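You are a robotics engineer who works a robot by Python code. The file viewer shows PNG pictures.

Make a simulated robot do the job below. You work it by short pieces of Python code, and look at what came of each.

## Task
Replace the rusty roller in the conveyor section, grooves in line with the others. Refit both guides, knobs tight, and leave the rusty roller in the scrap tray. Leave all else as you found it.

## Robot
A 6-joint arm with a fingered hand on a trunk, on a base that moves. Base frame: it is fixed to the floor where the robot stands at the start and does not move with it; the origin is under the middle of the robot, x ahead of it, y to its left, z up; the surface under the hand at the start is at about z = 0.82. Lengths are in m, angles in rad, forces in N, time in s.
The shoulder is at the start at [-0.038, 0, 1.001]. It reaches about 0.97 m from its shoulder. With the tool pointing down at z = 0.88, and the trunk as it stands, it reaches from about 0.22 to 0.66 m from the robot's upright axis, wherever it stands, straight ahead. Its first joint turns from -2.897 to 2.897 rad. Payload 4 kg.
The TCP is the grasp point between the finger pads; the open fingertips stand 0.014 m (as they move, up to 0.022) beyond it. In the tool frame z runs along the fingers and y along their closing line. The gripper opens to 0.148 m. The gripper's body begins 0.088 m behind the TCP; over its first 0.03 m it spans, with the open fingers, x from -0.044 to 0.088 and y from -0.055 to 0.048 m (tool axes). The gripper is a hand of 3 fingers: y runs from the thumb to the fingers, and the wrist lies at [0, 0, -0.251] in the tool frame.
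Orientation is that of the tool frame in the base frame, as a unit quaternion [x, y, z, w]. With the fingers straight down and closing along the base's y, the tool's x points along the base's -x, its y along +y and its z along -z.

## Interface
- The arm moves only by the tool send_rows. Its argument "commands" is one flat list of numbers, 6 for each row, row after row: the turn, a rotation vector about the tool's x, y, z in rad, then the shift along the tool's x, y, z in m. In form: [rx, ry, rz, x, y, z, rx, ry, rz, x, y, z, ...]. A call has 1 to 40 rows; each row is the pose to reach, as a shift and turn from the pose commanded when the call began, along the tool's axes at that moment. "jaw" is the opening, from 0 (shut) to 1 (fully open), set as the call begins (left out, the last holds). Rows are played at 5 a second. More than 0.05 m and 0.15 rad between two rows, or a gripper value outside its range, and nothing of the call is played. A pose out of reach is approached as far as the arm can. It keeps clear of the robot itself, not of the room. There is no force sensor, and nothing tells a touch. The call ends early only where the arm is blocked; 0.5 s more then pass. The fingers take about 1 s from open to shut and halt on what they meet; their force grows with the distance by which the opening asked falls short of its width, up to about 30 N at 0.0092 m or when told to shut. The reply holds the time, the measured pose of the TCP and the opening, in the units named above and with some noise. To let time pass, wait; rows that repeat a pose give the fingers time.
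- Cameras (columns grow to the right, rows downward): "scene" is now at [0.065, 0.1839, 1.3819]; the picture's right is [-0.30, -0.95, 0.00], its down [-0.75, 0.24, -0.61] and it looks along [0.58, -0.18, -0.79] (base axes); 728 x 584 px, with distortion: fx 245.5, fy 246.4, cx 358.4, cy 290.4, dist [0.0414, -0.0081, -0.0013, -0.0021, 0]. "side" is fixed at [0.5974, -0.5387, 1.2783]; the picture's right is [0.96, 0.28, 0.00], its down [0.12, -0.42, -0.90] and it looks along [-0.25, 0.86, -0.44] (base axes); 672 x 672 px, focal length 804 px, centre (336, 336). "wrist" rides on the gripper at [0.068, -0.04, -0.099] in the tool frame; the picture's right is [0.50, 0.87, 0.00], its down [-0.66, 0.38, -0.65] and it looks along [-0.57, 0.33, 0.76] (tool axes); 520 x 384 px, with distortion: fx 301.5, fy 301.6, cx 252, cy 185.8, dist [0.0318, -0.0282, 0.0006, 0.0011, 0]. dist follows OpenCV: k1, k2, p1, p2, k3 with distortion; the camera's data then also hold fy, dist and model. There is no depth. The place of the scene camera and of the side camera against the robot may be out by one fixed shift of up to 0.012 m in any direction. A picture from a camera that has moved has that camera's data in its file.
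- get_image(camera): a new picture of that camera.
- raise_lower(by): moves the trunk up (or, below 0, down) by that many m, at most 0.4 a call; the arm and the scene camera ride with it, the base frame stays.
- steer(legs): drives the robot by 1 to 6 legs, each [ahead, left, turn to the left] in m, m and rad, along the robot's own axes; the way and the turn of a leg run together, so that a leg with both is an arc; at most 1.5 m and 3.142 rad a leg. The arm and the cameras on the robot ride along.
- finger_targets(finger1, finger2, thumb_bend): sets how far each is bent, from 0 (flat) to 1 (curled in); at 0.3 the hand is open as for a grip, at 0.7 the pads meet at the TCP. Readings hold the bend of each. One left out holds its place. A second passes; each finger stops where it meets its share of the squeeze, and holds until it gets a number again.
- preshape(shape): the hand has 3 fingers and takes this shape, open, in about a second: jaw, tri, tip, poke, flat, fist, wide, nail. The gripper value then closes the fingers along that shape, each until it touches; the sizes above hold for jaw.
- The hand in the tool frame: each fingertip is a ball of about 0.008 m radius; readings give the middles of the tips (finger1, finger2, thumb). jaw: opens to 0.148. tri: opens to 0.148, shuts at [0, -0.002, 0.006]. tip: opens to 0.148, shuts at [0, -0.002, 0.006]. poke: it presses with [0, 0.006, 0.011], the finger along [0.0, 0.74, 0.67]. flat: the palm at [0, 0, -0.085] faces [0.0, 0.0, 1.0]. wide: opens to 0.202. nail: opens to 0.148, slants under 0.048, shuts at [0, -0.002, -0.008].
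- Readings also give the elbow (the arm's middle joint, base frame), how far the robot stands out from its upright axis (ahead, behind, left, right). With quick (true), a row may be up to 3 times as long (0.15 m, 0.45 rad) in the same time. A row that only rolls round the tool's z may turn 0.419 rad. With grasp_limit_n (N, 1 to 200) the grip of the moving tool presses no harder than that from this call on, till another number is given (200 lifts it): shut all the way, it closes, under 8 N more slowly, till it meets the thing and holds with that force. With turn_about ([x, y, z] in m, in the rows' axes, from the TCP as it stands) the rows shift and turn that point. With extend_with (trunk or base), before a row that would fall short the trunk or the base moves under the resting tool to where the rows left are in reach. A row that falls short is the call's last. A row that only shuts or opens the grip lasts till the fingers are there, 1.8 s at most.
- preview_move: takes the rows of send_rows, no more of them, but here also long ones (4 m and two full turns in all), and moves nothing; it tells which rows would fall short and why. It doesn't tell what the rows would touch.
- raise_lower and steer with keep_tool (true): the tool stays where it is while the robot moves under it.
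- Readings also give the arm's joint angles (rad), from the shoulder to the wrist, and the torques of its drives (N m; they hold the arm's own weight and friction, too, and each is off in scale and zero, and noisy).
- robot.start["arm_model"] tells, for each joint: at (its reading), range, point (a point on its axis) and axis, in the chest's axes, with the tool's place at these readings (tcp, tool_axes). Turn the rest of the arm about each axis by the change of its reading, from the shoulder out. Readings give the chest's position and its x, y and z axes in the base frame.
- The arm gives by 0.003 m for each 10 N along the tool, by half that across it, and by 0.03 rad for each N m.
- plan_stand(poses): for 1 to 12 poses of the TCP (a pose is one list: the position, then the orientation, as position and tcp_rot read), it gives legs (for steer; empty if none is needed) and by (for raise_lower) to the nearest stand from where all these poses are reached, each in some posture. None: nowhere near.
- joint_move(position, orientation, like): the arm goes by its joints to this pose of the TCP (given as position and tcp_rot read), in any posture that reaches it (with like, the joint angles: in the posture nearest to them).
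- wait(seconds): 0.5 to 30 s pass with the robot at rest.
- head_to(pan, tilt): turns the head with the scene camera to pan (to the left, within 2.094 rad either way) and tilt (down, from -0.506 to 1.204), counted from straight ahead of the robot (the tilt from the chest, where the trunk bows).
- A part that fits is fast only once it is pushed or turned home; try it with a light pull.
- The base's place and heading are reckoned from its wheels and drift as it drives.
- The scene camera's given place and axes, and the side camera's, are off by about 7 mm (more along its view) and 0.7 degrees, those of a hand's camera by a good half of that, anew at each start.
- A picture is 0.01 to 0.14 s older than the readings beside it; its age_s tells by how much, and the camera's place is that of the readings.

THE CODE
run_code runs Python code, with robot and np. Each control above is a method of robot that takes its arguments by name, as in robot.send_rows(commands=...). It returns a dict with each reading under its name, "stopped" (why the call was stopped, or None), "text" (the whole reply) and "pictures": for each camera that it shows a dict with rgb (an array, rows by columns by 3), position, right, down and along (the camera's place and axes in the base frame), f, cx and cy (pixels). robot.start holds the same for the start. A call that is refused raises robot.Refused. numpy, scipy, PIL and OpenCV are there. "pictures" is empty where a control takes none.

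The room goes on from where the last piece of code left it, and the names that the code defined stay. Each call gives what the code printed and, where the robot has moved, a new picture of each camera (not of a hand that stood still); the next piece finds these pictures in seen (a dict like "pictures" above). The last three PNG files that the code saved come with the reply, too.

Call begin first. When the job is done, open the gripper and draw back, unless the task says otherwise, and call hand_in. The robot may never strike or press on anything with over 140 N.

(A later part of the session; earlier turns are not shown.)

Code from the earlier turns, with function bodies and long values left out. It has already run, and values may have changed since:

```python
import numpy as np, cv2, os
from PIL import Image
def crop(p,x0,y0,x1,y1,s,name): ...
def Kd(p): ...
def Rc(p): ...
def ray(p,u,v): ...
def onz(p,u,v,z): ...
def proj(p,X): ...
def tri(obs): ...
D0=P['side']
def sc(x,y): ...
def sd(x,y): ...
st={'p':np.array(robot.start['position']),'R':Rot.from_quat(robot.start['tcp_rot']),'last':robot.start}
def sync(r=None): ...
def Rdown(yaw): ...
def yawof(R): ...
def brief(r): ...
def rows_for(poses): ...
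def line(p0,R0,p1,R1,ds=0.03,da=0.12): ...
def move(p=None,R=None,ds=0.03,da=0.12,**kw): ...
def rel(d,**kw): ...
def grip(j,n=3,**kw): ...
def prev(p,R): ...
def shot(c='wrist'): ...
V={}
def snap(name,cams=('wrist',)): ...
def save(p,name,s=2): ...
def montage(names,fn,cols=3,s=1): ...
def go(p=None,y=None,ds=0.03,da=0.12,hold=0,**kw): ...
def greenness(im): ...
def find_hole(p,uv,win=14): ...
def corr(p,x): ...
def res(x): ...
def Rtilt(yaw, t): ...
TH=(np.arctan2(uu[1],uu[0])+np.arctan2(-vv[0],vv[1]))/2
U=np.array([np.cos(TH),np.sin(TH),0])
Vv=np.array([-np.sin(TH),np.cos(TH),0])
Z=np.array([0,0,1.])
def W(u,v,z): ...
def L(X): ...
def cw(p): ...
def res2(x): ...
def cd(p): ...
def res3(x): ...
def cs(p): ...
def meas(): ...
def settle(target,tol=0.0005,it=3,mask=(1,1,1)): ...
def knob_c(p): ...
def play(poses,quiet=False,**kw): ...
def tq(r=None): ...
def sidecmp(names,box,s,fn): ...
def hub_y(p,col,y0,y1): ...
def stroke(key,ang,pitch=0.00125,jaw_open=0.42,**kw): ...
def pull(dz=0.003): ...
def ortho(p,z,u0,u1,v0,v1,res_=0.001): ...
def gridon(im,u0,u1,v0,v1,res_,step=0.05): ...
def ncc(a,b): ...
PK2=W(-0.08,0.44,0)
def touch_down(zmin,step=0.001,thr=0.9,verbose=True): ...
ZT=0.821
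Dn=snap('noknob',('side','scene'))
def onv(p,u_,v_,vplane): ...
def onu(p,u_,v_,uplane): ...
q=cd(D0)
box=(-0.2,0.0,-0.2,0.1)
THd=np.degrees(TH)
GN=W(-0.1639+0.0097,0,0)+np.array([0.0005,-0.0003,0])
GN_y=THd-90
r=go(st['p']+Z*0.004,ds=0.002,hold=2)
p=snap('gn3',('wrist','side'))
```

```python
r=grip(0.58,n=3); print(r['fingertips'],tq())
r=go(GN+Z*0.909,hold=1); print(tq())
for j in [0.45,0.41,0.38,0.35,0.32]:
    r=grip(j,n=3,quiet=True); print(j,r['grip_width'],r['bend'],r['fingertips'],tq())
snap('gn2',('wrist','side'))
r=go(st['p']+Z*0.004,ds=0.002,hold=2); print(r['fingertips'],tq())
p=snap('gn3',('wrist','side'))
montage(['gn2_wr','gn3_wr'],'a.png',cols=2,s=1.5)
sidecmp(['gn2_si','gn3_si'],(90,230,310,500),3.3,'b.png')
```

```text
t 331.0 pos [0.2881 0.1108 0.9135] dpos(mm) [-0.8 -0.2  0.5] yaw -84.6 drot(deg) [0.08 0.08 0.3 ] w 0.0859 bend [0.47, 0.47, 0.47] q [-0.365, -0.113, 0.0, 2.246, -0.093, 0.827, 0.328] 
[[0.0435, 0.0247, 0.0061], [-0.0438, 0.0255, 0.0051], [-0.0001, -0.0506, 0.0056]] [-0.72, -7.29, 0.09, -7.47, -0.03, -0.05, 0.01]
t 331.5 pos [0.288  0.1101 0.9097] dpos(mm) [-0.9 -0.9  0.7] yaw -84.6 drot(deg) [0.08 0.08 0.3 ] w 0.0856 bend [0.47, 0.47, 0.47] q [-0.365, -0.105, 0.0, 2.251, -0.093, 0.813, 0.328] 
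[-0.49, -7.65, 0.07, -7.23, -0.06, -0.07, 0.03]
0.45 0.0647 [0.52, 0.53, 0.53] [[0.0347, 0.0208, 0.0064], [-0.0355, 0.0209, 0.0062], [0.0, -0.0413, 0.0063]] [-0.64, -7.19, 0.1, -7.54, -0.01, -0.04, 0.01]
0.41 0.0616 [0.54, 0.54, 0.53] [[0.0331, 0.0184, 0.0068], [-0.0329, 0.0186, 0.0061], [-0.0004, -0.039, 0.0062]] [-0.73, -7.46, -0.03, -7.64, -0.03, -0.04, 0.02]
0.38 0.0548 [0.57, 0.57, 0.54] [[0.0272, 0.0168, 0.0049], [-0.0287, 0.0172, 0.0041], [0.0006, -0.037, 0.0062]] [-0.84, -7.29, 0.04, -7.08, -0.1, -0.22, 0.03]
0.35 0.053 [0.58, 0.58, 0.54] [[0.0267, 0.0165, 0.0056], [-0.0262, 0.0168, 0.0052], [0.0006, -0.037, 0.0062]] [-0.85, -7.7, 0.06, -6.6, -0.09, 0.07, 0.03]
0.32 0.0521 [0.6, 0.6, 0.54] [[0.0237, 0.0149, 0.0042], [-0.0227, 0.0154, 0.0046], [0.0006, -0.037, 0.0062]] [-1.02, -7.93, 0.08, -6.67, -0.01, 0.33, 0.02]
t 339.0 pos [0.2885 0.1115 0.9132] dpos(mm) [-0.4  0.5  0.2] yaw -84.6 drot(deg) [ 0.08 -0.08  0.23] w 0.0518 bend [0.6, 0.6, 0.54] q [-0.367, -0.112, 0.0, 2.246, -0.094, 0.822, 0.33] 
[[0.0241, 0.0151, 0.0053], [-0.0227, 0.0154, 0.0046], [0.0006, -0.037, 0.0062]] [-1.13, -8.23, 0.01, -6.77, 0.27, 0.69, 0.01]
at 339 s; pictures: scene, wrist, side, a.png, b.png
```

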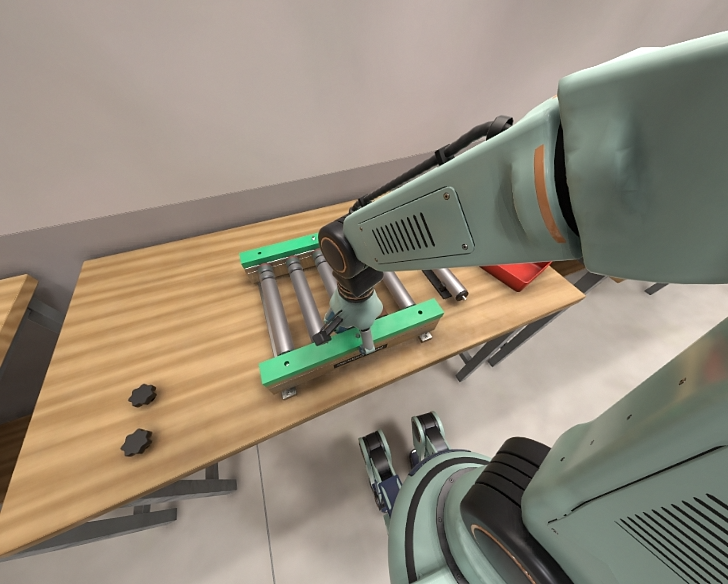

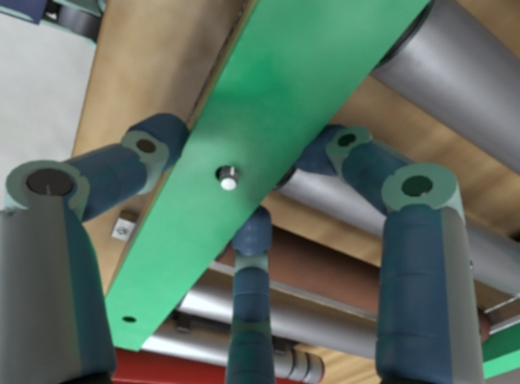

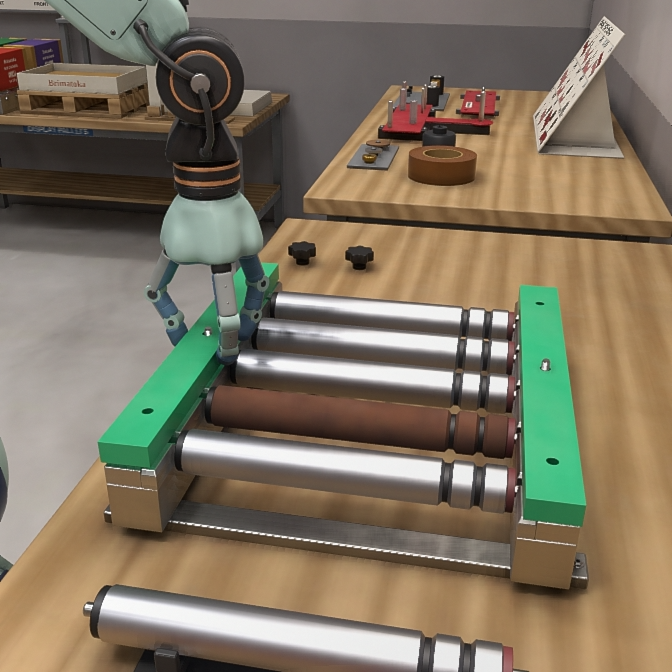

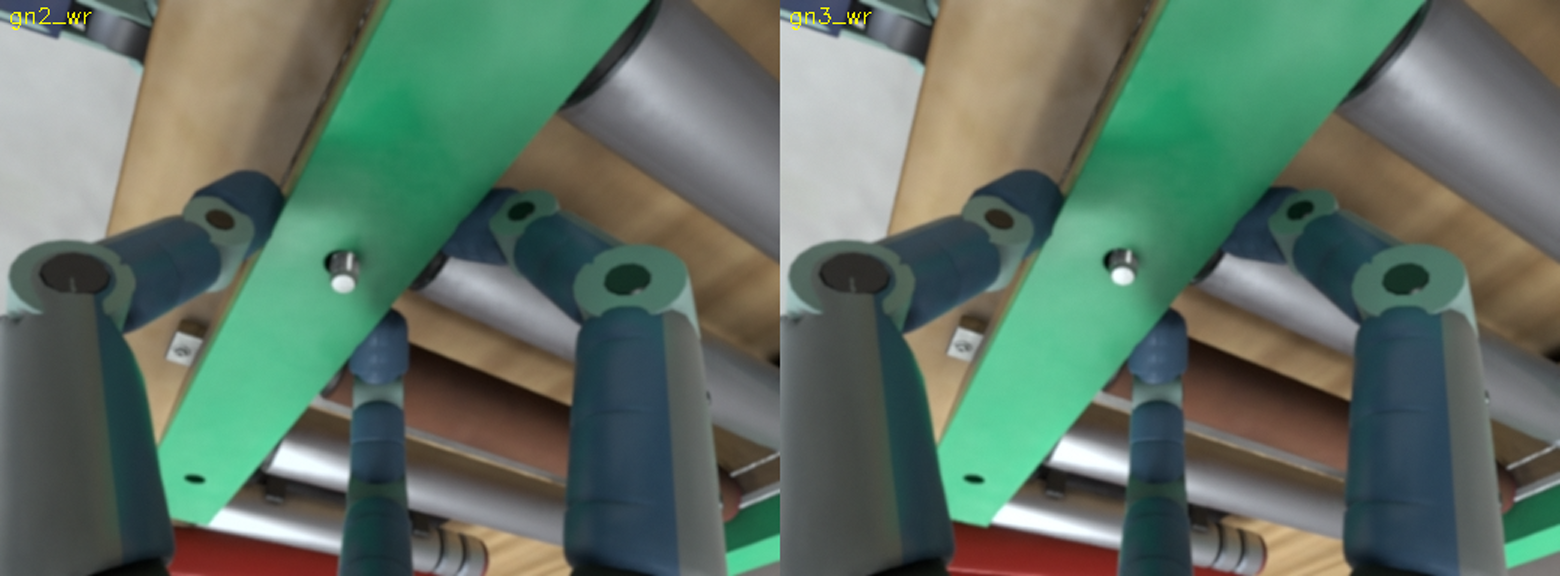

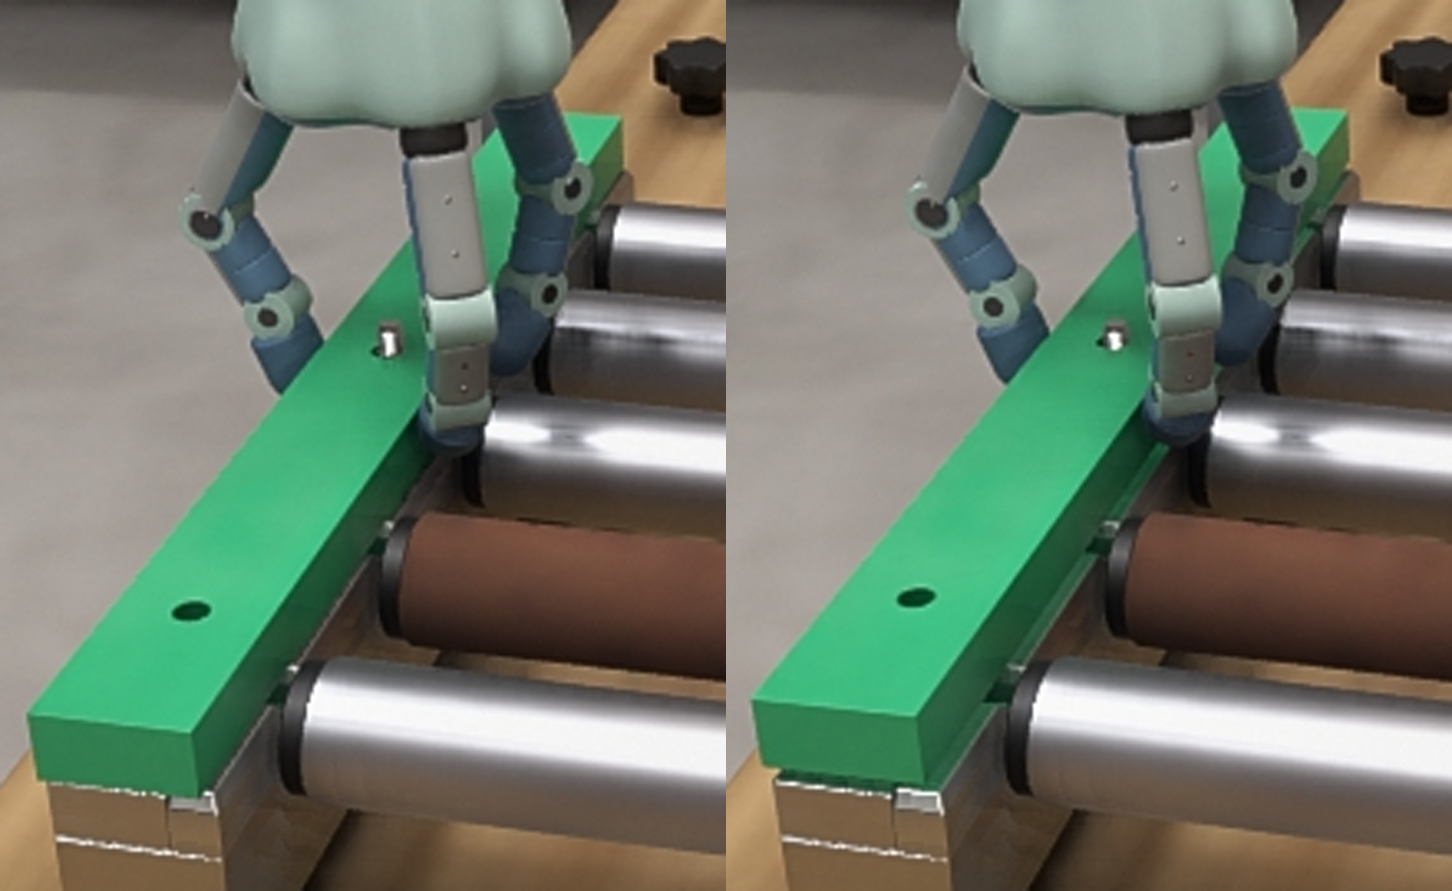

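```python
r=go(st['p']+U*0.0015,hold=1); print(r['fingertips'],tq())
snap('gn4',('wrist','side'))
for k in range(4):
    r=go(st['p']+Z*0.008,ds=0.003,hold=1); print(r['fingertips'],tq())
    snap('gn%d'%(5+k),('wrist','side'))
GN_cmd=st['p'].copy()
montage(['gn4_wr','gn6_wr','gn7_wr','gn8_wr'],'a.png',cols=2,s=1.4)
sidecmp(['gn6_si','gn8_si'],(80,200,310,500),3.3,'b.png')
```

```text
t 339.9 pos [0.2902 0.1107 0.9129] dpos(mm) [-0.2 -0.4 -0.1] yaw -84.6 drot(deg) [ 0.08 -0.08  0.23] w 0.0527 bend [0.6, 0.6, 0.54] q [-0.365, -0.11, 0.0, 2.243, -0.093, 0.824, 0.326] 
[[0.024, 0.014, 0.0045], [-0.0235, 0.0139, 0.0041], [0.0004, -0.0377, 0.0059]] [-0.75, -8.2, 0.05, -8.49, -0.03, -0.02, 0.0]
t 340.9 pos [0.2899 0.1112 0.9212] dpos(mm) [-0.5  0.1  0.2] yaw -84.6 drot(deg) [ 0.08 -0.08  0.23] w 0.0527 bend [0.6, 0.6, 0.54] q [-0.367, -0.122, 0.0, 2.231, -0.091, 0.85, 0.326] 
[[0.024, 0.0143, 0.0041], [-0.0235, 0.0139, 0.0041], [0.0004, -0.0377, 0.0059]] [-0.99, -8.5, 0.0, -8.82, 0.01, 0.06, 0.01]
t 341.8 pos [0.2899 0.1104 0.9295] dpos(mm) [-0.5 -0.7  0.5] yaw -84.6 drot(deg) [ 0.25 -0.07  0.23] w 0.0527 bend [0.6, 0.6, 0.54] q [-0.37, -0.138, 0.0, 2.22, -0.089, 0.876, 0.326] 
[[0.023, 0.0138, 0.0043], [-0.0235, 0.0139, 0.0041], [0.0004, -0.0377, 0.0059]] [-0.83, -7.74, 0.12, -8.93, 0.01, 0.03, 0.01]
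t 342.7 pos [0.2904 0.1109 0.9372] dpos(mm) [ 0.  -0.2  0.2] yaw -84.6 drot(deg) [ 0.25 -0.07  0.23] w 0.0527 bend [0.6, 0.6, 0.54] q [-0.372, -0.15, 0.0, 2.206, -0.087, 0.901, 0.325] 
[[0.023, 0.0138, 0.0043], [-0.0235, 0.0139, 0.0041], [0.0004, -0.0377, 0.0059]] [-0.86, -7.85, 0.12, -8.86, 0.01, 0.02, 0.0]
t 343.6 pos [0.2883 0.1106 0.9467] dpos(mm) [-2.1 -0.5  1.7] yaw -84.6 drot(deg) [ 0.08 -0.08  0.23] w 0.0527 bend [0.6, 0.6, 0.54] q [-0.374, -0.162, 0.0, 2.194, -0.087, 0.925, 0.326] 
[[0.023, 0.0138, 0.0043], [-0.0235, 0.0139, 0.0041], [0.0004, -0.0377, 0.0059]] [-0.36, -7.56, 0.13, -9.15, 0.06, 0.01, -0.01]
at 344 s; pictures: scene, wrist, side, a.png, b.png
```

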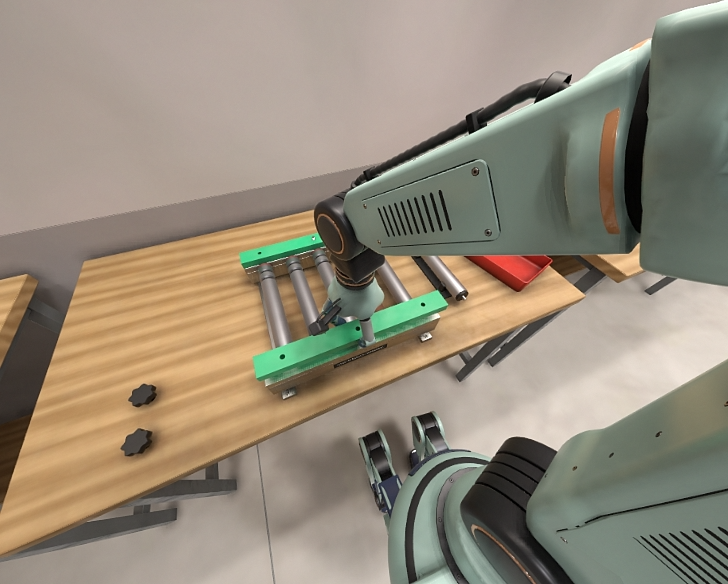

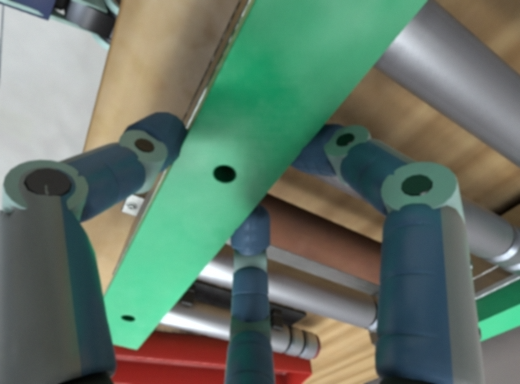

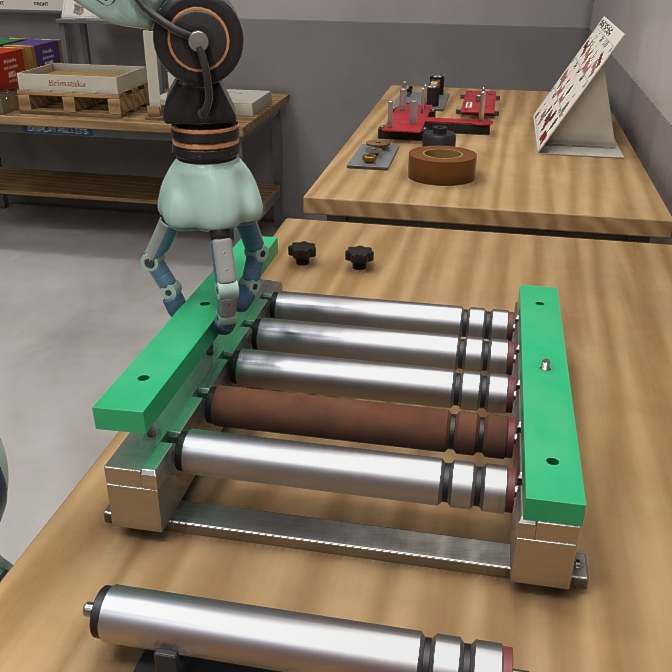

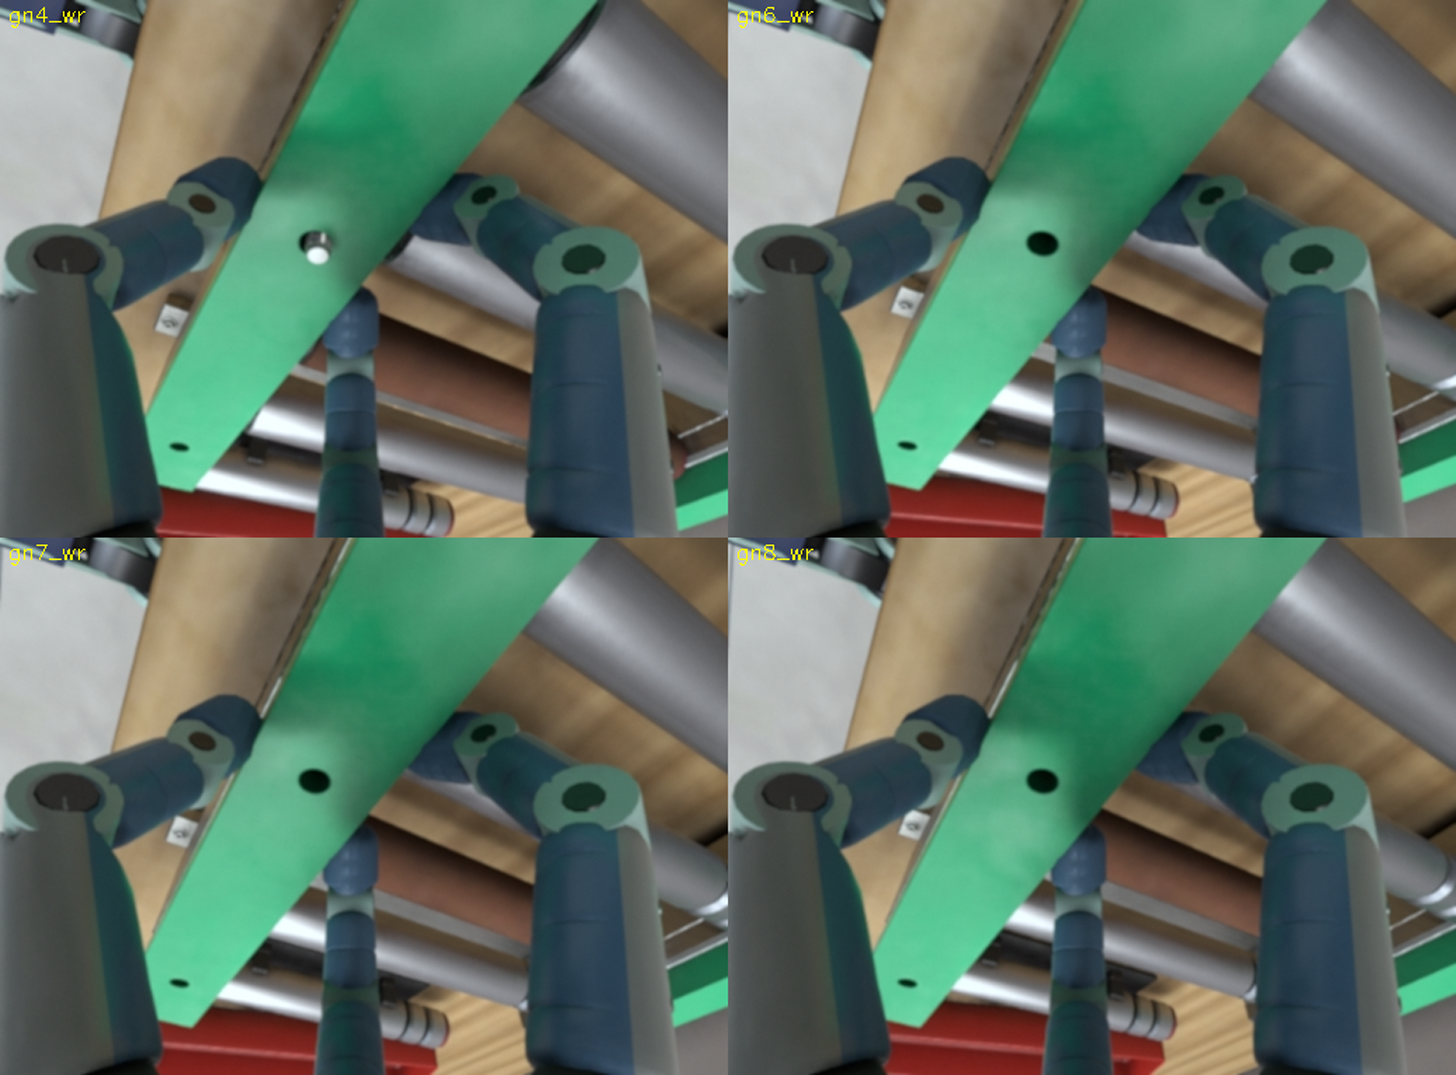

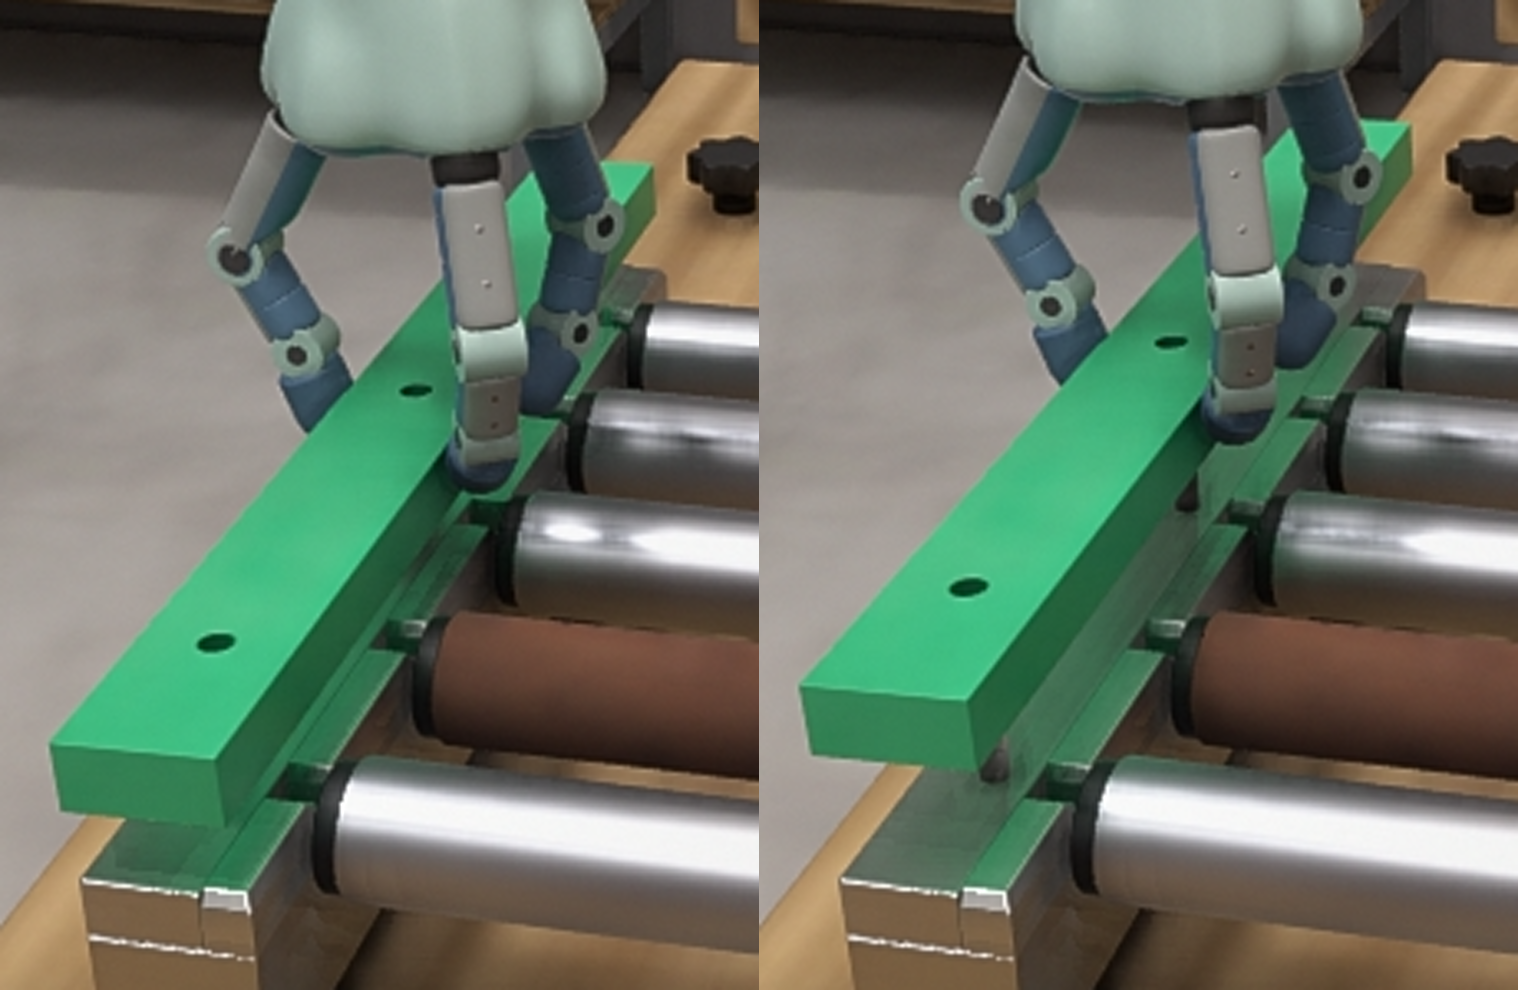

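```python
go(st['p']+Z*0.03,ds=0.015,quiet=True)
PG1=W(-0.01,0.365,0)
go(W(-0.03,0.30,0.975),ds=0.02,quiet=True)
go(PG1+Z*0.975,GN_y+90,ds=0.02,da=0.08,hold=1); print(st['last']['fingertips'],tq())
snap('pg1a',('wrist','side'))
go(PG1+Z*0.87,ds=0.015,hold=1); print(st['last']['fingertips'],tq())
snap('pg1b',('wrist','side'))
```

```text
t 352.7 pos [0.3988 0.4881 0.975 ] dpos(mm) [-0.6  0.4  0. ] yaw 5.4 drot(deg) [0.11 0.12 0.26] w 0.052 bend [0.6, 0.6, 0.54] q [-0.904, 0.723, 0.0, 0.812, -0.154, 1.485, -0.757] 
[[0.023, 0.0138, 0.0043], [-0.0222, 0.0142, 0.004], [0.0004, -0.0377, 0.0059]] [-3.78, -19.7, 0.09, -9.88, 0.01, -0.07, 0.02]
t 354.6 pos [0.3979 0.4881 0.8697] dpos(mm) [-1.5  0.4 -0.3] yaw 5.4 drot(deg) [0.11 0.01 0.26] w 0.0517 bend [0.62, 0.62, 0.54] q [-0.878, 0.77, 0.0, 1.026, -0.159, 1.223, -0.74] 
[[0.0189, 0.0135, 0.0028], [-0.0203, 0.0143, 0.003], [0.0004, -0.0377, 0.0059]] [-4.13, -20.02, 0.1, -9.58, -0.12, -0.1, 0.05]
at 355 s; pictures: scene, wrist, side
```

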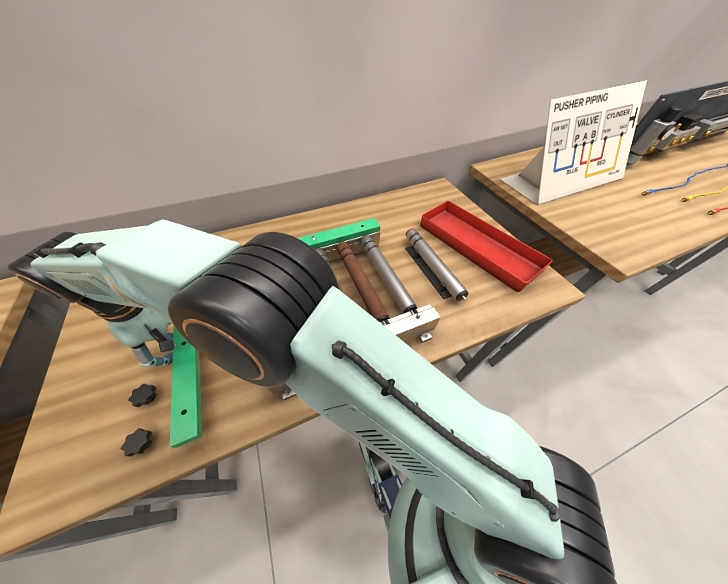

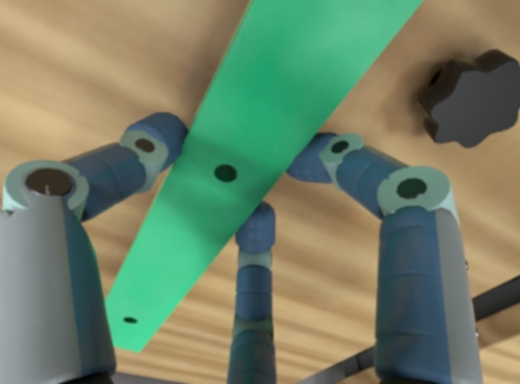

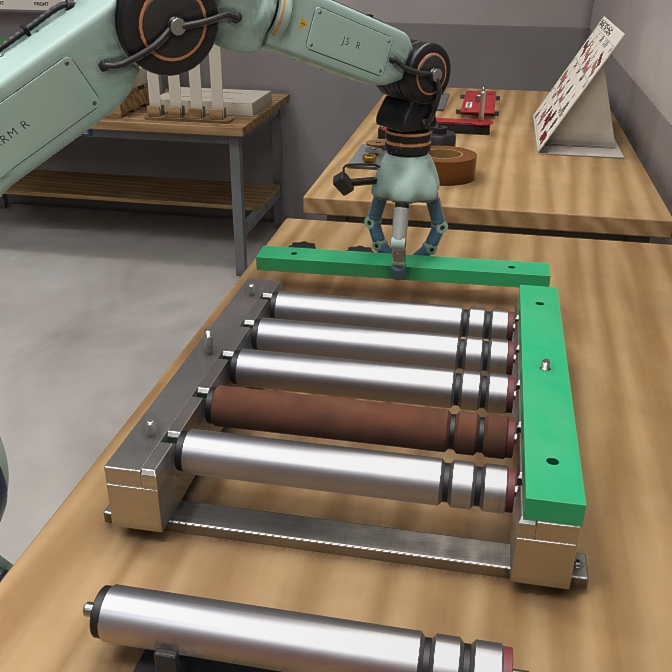

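```python
go(PG1+Z*0.841,ds=0.01,hold=1); print(st['last']['fingertips'],tq())
print(touch_down(0.832,thr=2.0))
print(st['last']['fingertips'])
snap('pg1c')
```

```text
t 355.6 pos [0.398  0.4875 0.8406] dpos(mm) [-1.4 -0.2 -0.4] yaw 5.4 drot(deg) [0.11 0.01 0.26] w 0.0506 bend [0.62, 0.62, 0.54] q [-0.871, 0.796, 0.0, 1.058, -0.162, 1.164, -0.737] 
[[0.0188, 0.0158, 0.0031], [-0.019, 0.0156, 0.0037], [0.0, -0.0371, 0.0058]] [-4.11, -20.24, 0.06, -9.73, -0.07, 0.04, 0.0]
0.84 [-1.5 -0.2 -1.1] [-0.04  0.07 -0.12  0.03  0.01 -0.    0.01]
0.839 [ 0.1 -0.3 -0.1] [ 0.02  0.09 -0.04 -0.17  0.    0.01  0.  ]
0.838 [ 0.1 -0.3  1. ] [-0.14  0.   -0.06  0.2   0.01 -0.04  0.  ]
0.837 [ 0.1 -0.2  1.5] [-0.    1.39 -0.02  0.41 -0.12 -0.04  0.04]
0.836 [-1.5  0.5  2.6] [ 0.46  2.27 -0.05  1.29 -0.12  0.04  0.04]
True
[[0.0193, 0.0162, 0.0025], [-0.0203, 0.0154, 0.0034], [-0.0003, -0.0374, 0.0053]]
at 359 s; pictures: scene, wrist, side
```

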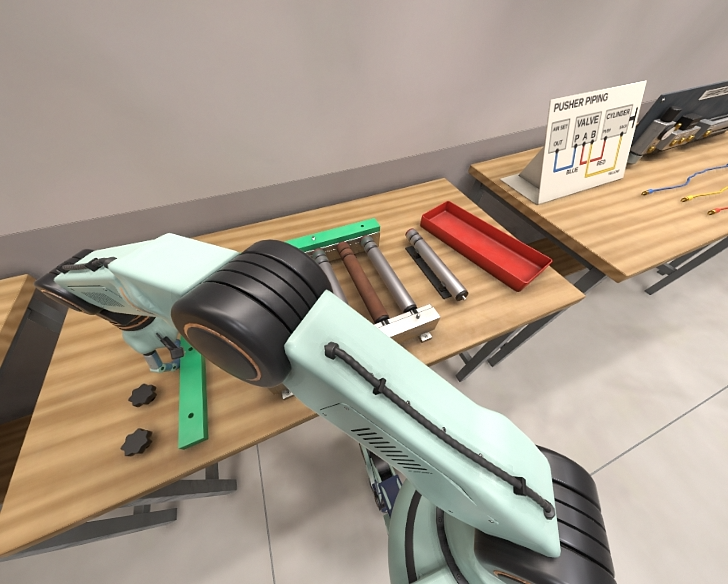

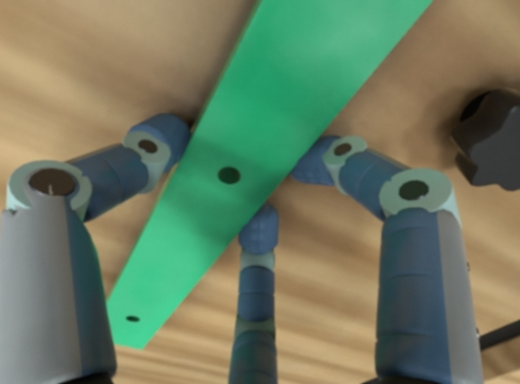

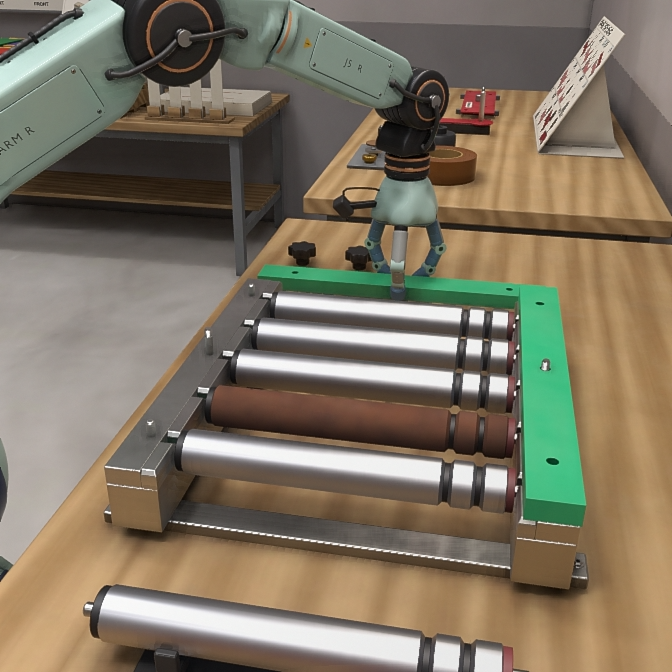

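```python
go(PG1+Z*0.838,quiet=True)
grip(0.45,n=3,quiet=True); grip(0.58,n=2,quiet=True)
snap('pg1d')
go(PG1+Z*0.90,ds=0.02,quiet=True); snap('pg1e')
go(PG1+Z*0.965,quiet=True)
GF=W(0.1639-0.0115,0,0)+np.array([0.0015,0.0005,0]); GF_y=THd-150
go(GF+Z*0.965,GF_y,da=0.14,jaw=0.65,quiet=True)
go(GF+Z*0.93,ds=0.02,hold=1); snap('gf0'); print(tq())
go(GF+Z*0.9095,ds=0.007,hold=1); print(tq())
p=snap('gf1',('wrist','side'))
save(p,'a.png'); crop(V['gf1_si'],460,260,640,430,5,'b.png')
```

```text
t 369.5 pos [0.5948 0.1394 0.9294] dpos(mm) [-0.5  0.2 -0.6] yaw -144.8 drot(deg) [-0.14  0.07  0.04] w 0.0949 bend [0.44, 0.44, 0.45] q [-0.234, 0.644, 0.0, 0.969, -0.047, 1.34, 1.199] 
[-1.76, -17.61, 0.1, -8.62, 0.0, -0.15, 0.04]
t 370.5 pos [0.5936 0.1399 0.9089] dpos(mm) [-1.7  0.7 -0.6] yaw -144.8 drot(deg) [-0.14  0.07  0.04] w 0.0949 bend [0.44, 0.44, 0.45] q [-0.232, 0.654, 0.0, 1.007, -0.047, 1.292, 1.201] 
[-1.4, -18.41, 0.14, -8.61, 0.0, -0.14, 0.02]
at 371 s; pictures: scene, wrist, side, a.png, b.png
```

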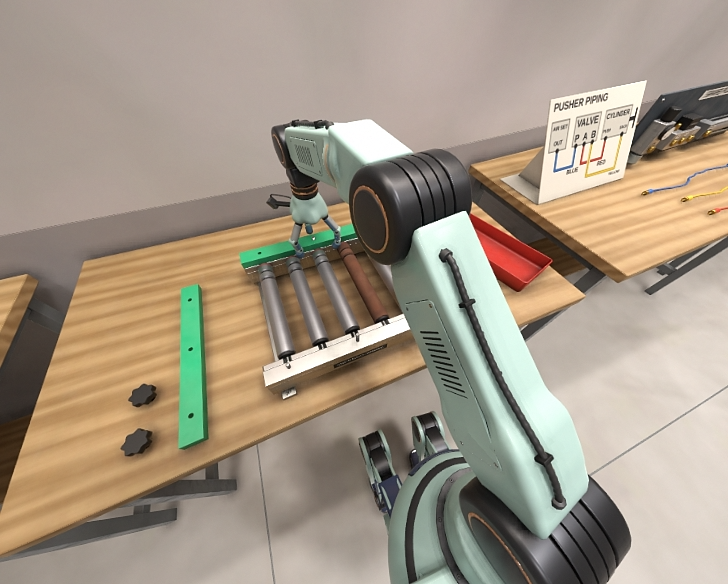

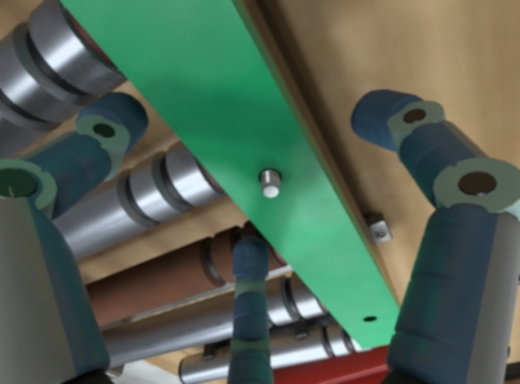

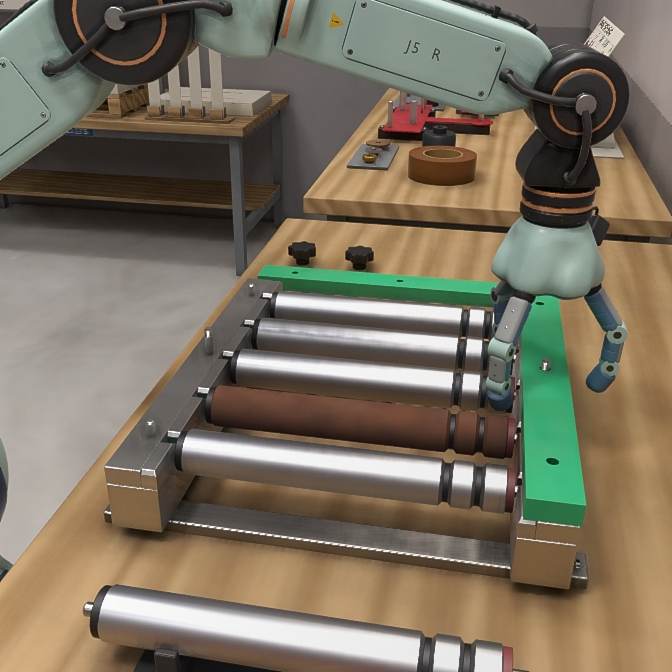

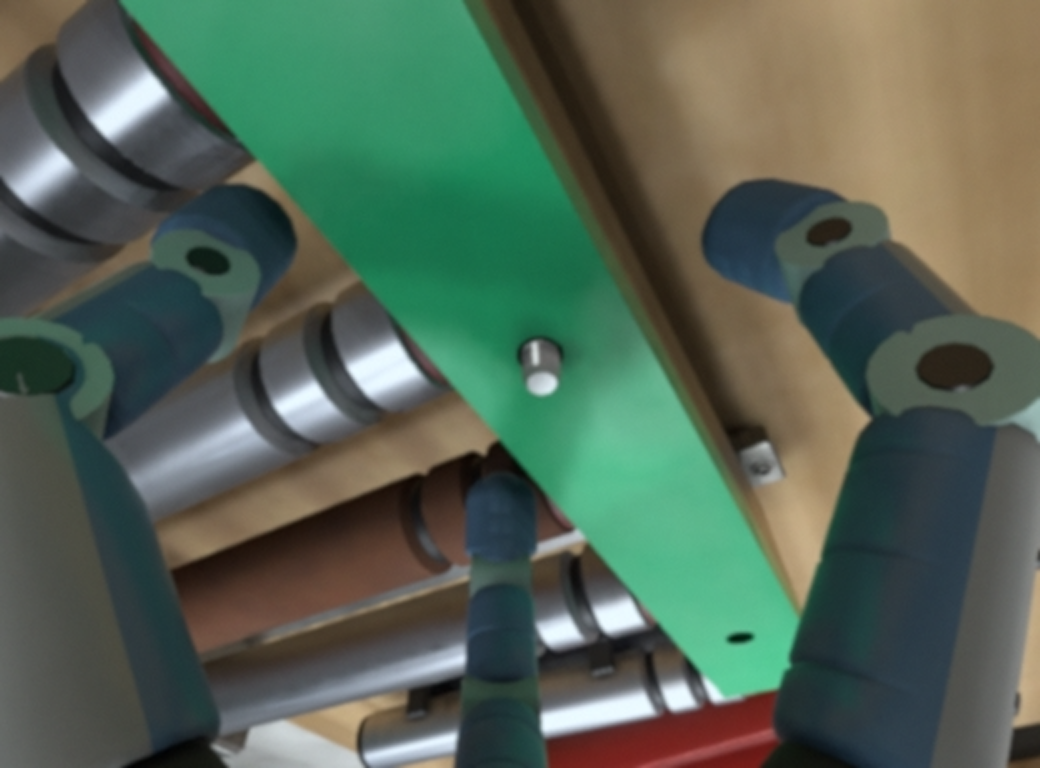

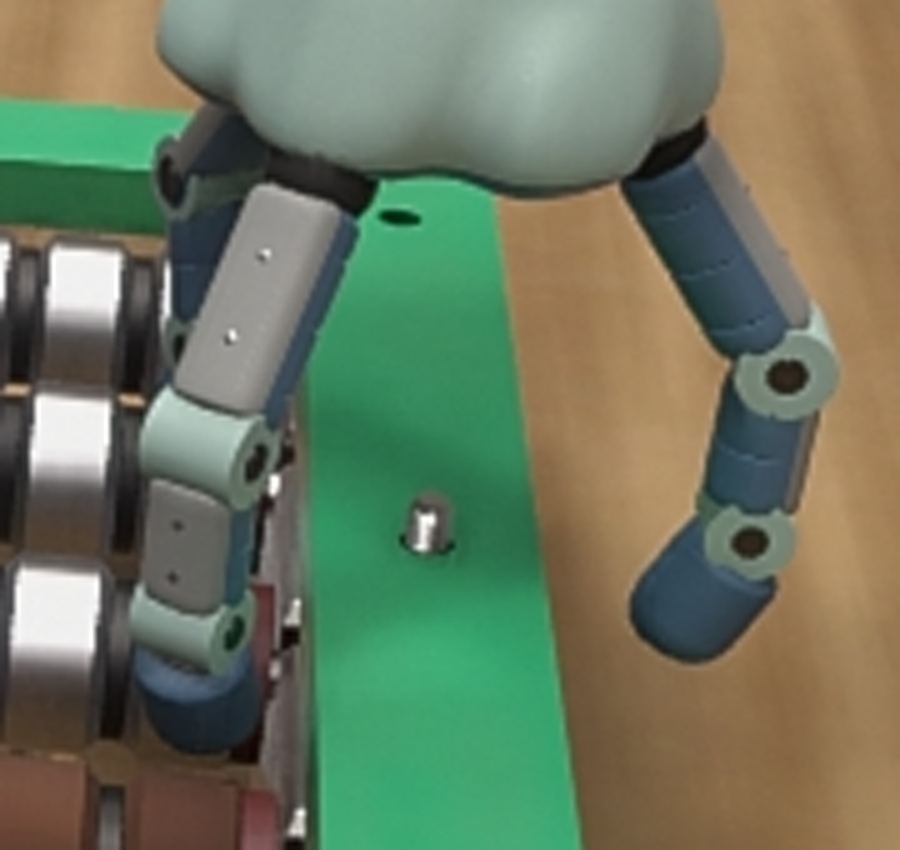

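```python
for j in [0.45,0.41,0.38,0.35]:
    r=grip(j,n=3,quiet=True); print(j,r['grip_width'],r['bend'],r['fingertips'],tq())
snap('gf2',('wrist','side'))
r=go(st['p']+Z*0.004,ds=0.002,hold=2); print(r['fingertips'],tq())
p=snap('gf3',('wrist','side'))
montage(['gf2_wr','gf3_wr'],'a.png',cols=2,s=1.5)
sidecmp(['gf2_si','gf3_si'],(450,260,650,560),3.3,'b.png')
```

```text
0.45 0.0672 [0.52, 0.52, 0.52] [[0.0357, 0.0213, 0.0061], [-0.0362, 0.0212, 0.0065], [0.0, -0.042, 0.0058]] [-1.16, -18.12, 0.02, -8.95, -0.03, -0.08, 0.01]
0.41 0.0608 [0.53, 0.53, 0.54] [[0.0331, 0.0192, 0.0063], [-0.0339, 0.0196, 0.0064], [-0.0007, -0.0391, 0.0053]] [-1.22, -17.83, 0.06, -9.08, -0.01, -0.05, 0.02]
0.38 0.0545 [0.54, 0.57, 0.55] [[0.0324, 0.0193, 0.0061], [-0.0288, 0.015, 0.0043], [-0.0001, -0.0337, 0.0061]] [-0.75, -17.88, 0.03, -9.34, -0.01, -0.18, 0.0]
0.35 0.0526 [0.54, 0.57, 0.56] [[0.0336, 0.0181, 0.0057], [-0.0286, 0.0156, 0.005], [-0.0007, -0.0328, 0.006]] [-1.09, -17.61, -0.03, -9.28, -0.05, -0.11, -0.01]
t 377.0 pos [0.5942 0.1385 0.9122] dpos(mm) [-1.1 -0.7 -1.3] yaw -144.8 drot(deg) [-0.07  0.22  0.04] w 0.0525 bend [0.54, 0.59, 0.56] q [-0.232, 0.653, 0.0, 1.0, -0.047, 1.3, 1.199] 
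[[0.0322, 0.019, 0.0055], [-0.0271, 0.0131, 0.0047], [-0.0002, -0.0331, 0.0052]] [-1.32, -19.72, 0.03, -10.39, 0.0, -0.13, 0.04]
at 377 s; pictures: scene, wrist, side, a.png, b.png
```

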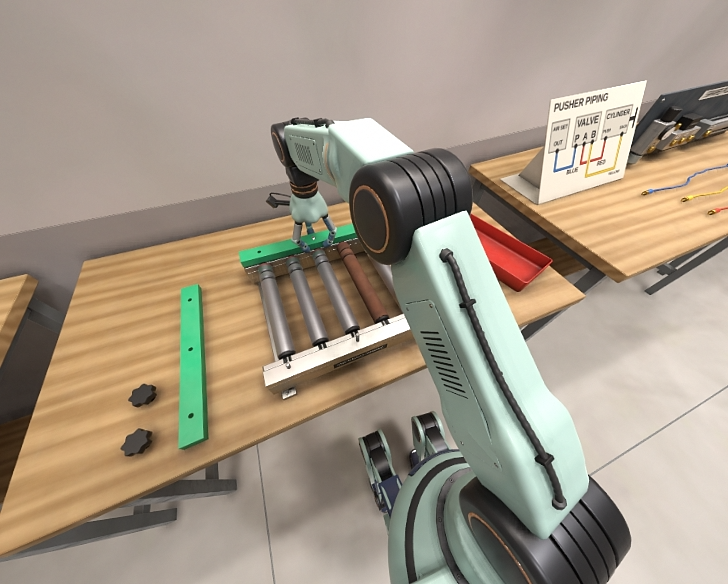

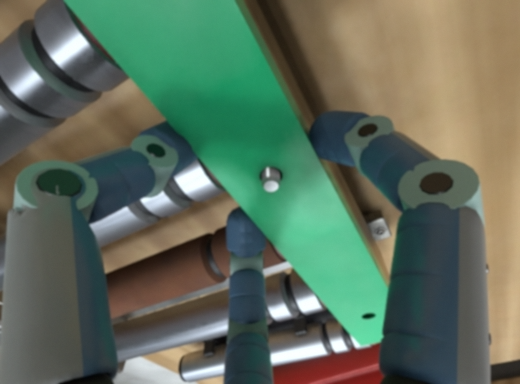

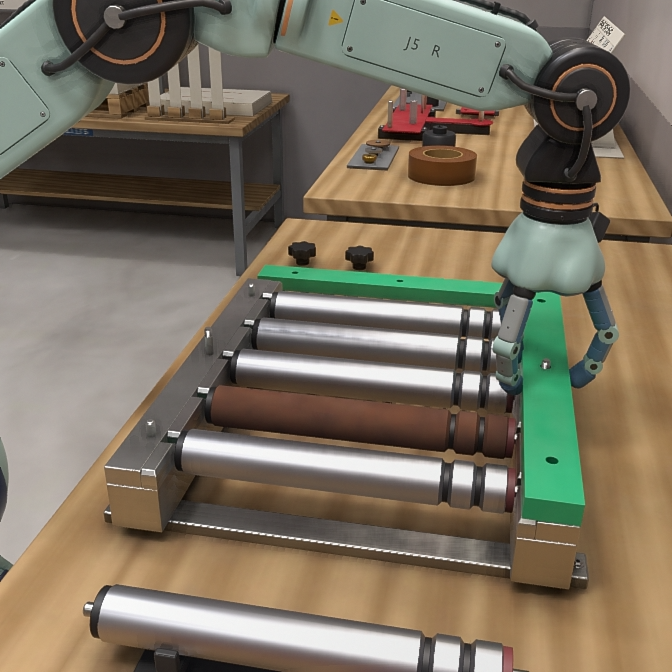

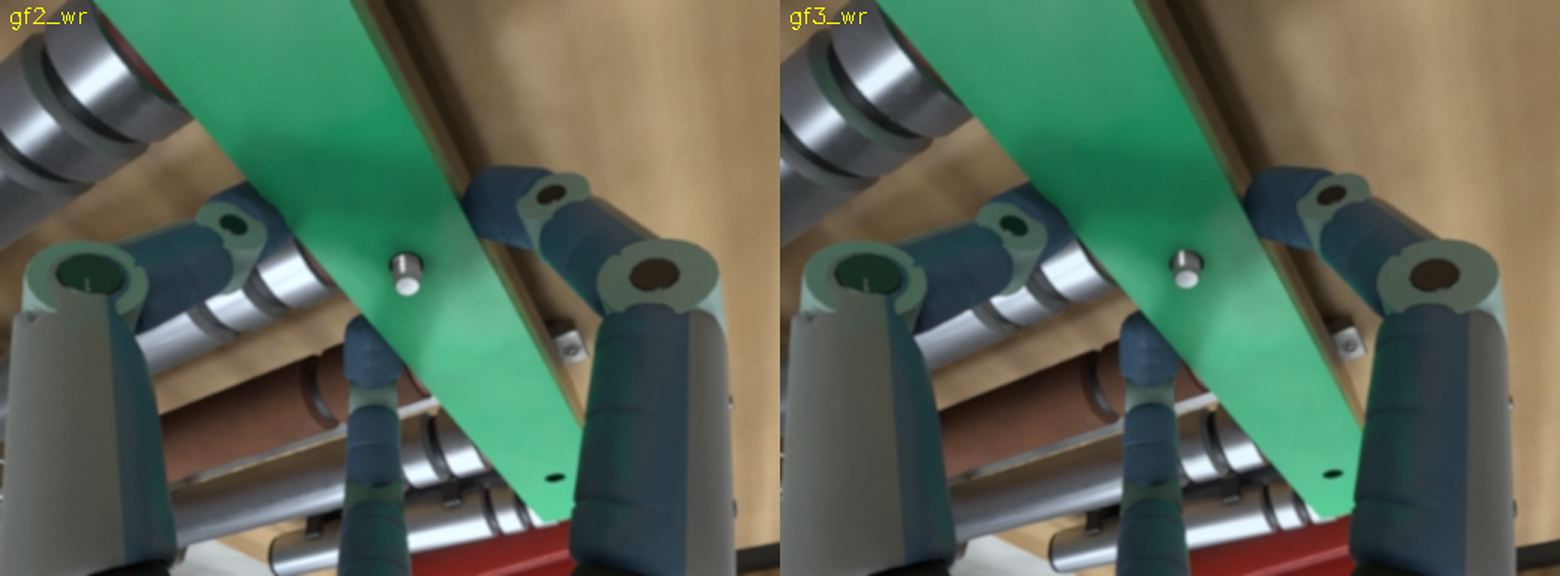

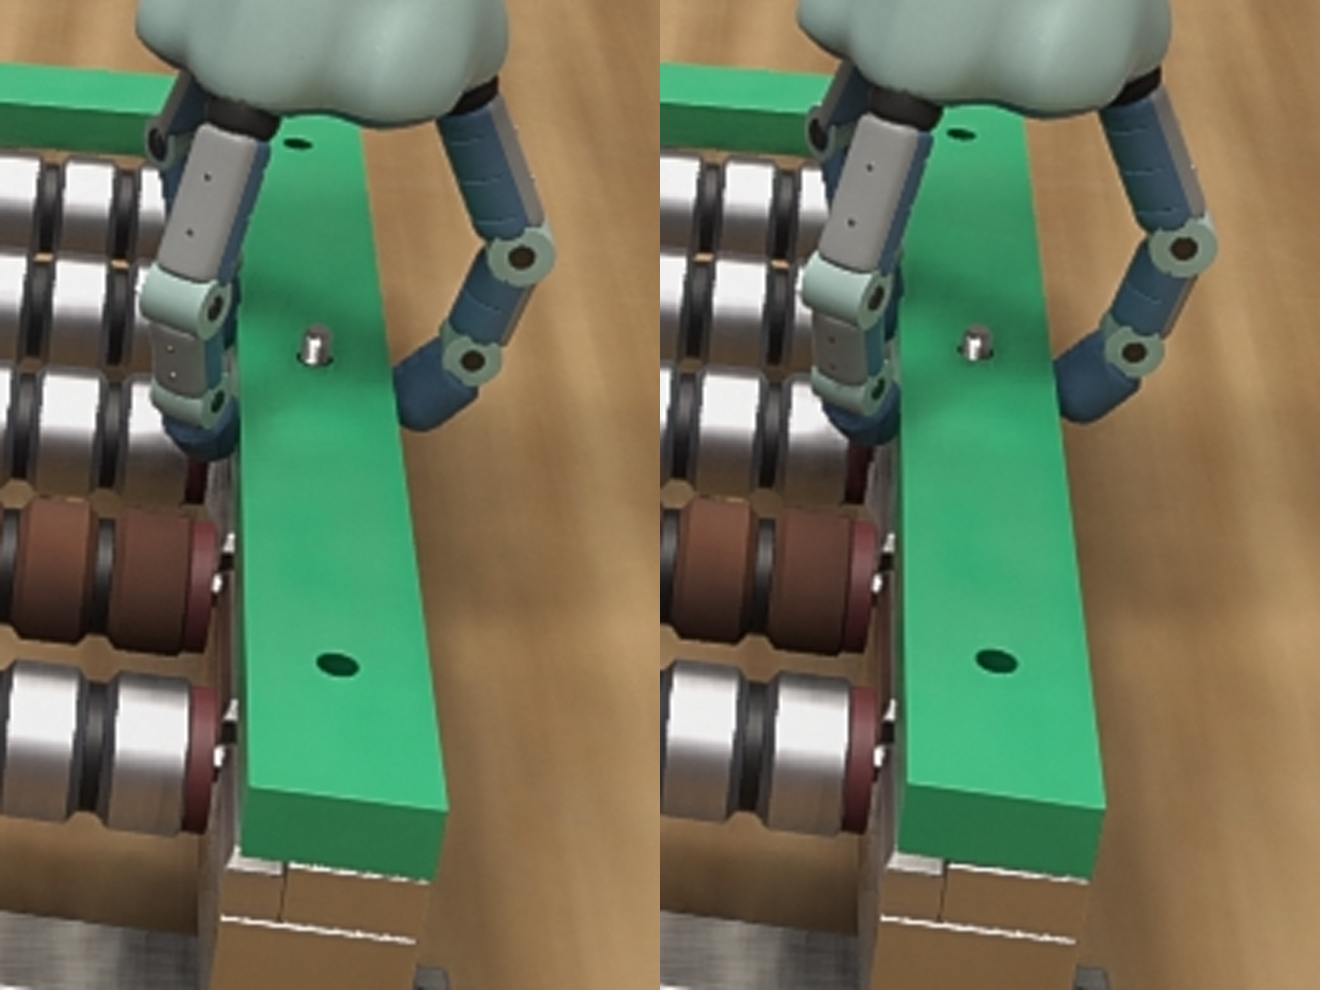

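```python
for k in range(2):
    r=go(st['p']+Z*0.005,ds=0.0025,hold=1); print(r['fingertips'],tq())
    snap('gf%d'%(4+k),('wrist','side'))
for n in ['gf1','gf2','gf3','gf4','gf5']:
    print(n,find_hole(V[n+'_wr'],(369,317),8),find_hole(V[n+'_wr'],(270,175),12))
montage(['gf4_wr','gf5_wr'],'a.png',cols=2,s=1.5)
sidecmp(['gf4_si','gf5_si'],(450,260,650,560),3.3,'b.png')
```

```text
t 378.1 pos [0.5948 0.1392 0.9177] dpos(mm) [-0.5  0.  -0.8] yaw -144.8 drot(deg) [-0.07  0.22  0.04] w 0.0521 bend [0.54, 0.59, 0.56] q [-0.234, 0.649, 0.0, 0.991, -0.047, 1.314, 1.199] 
[[0.0322, 0.019, 0.0055], [-0.0257, 0.0132, 0.0053], [-0.0004, -0.0323, 0.005]] [-1.17, -19.54, 0.03, -10.25, -0.04, -0.17, 0.01]
t 379.2 pos [0.5943 0.1398 0.922 ] dpos(mm) [-1.   0.6 -1.5] yaw -144.8 drot(deg) [-0.07  0.22  0.04] w 0.0526 bend [0.54, 0.58, 0.56] q [-0.234, 0.649, 0.0, 0.977, -0.047, 1.328, 1.199] 
[[0.0329, 0.018, 0.006], [-0.0264, 0.0155, 0.0058], [-0.0007, -0.033, 0.0047]] [-1.43, -19.4, 0.01, -10.19, -0.05, -0.12, 0.02]
gf1 [369.4253 318.5417] None
gf2 [369.4608 318.1066] None
gf3 [367.7655 315.5786] None
gf4 [366.1652 309.1044] [270.3384 174.0877]
gf5 None [270.1939 171.6258]
at 379 s; pictures: scene, wrist, side, a.png, b.png
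```

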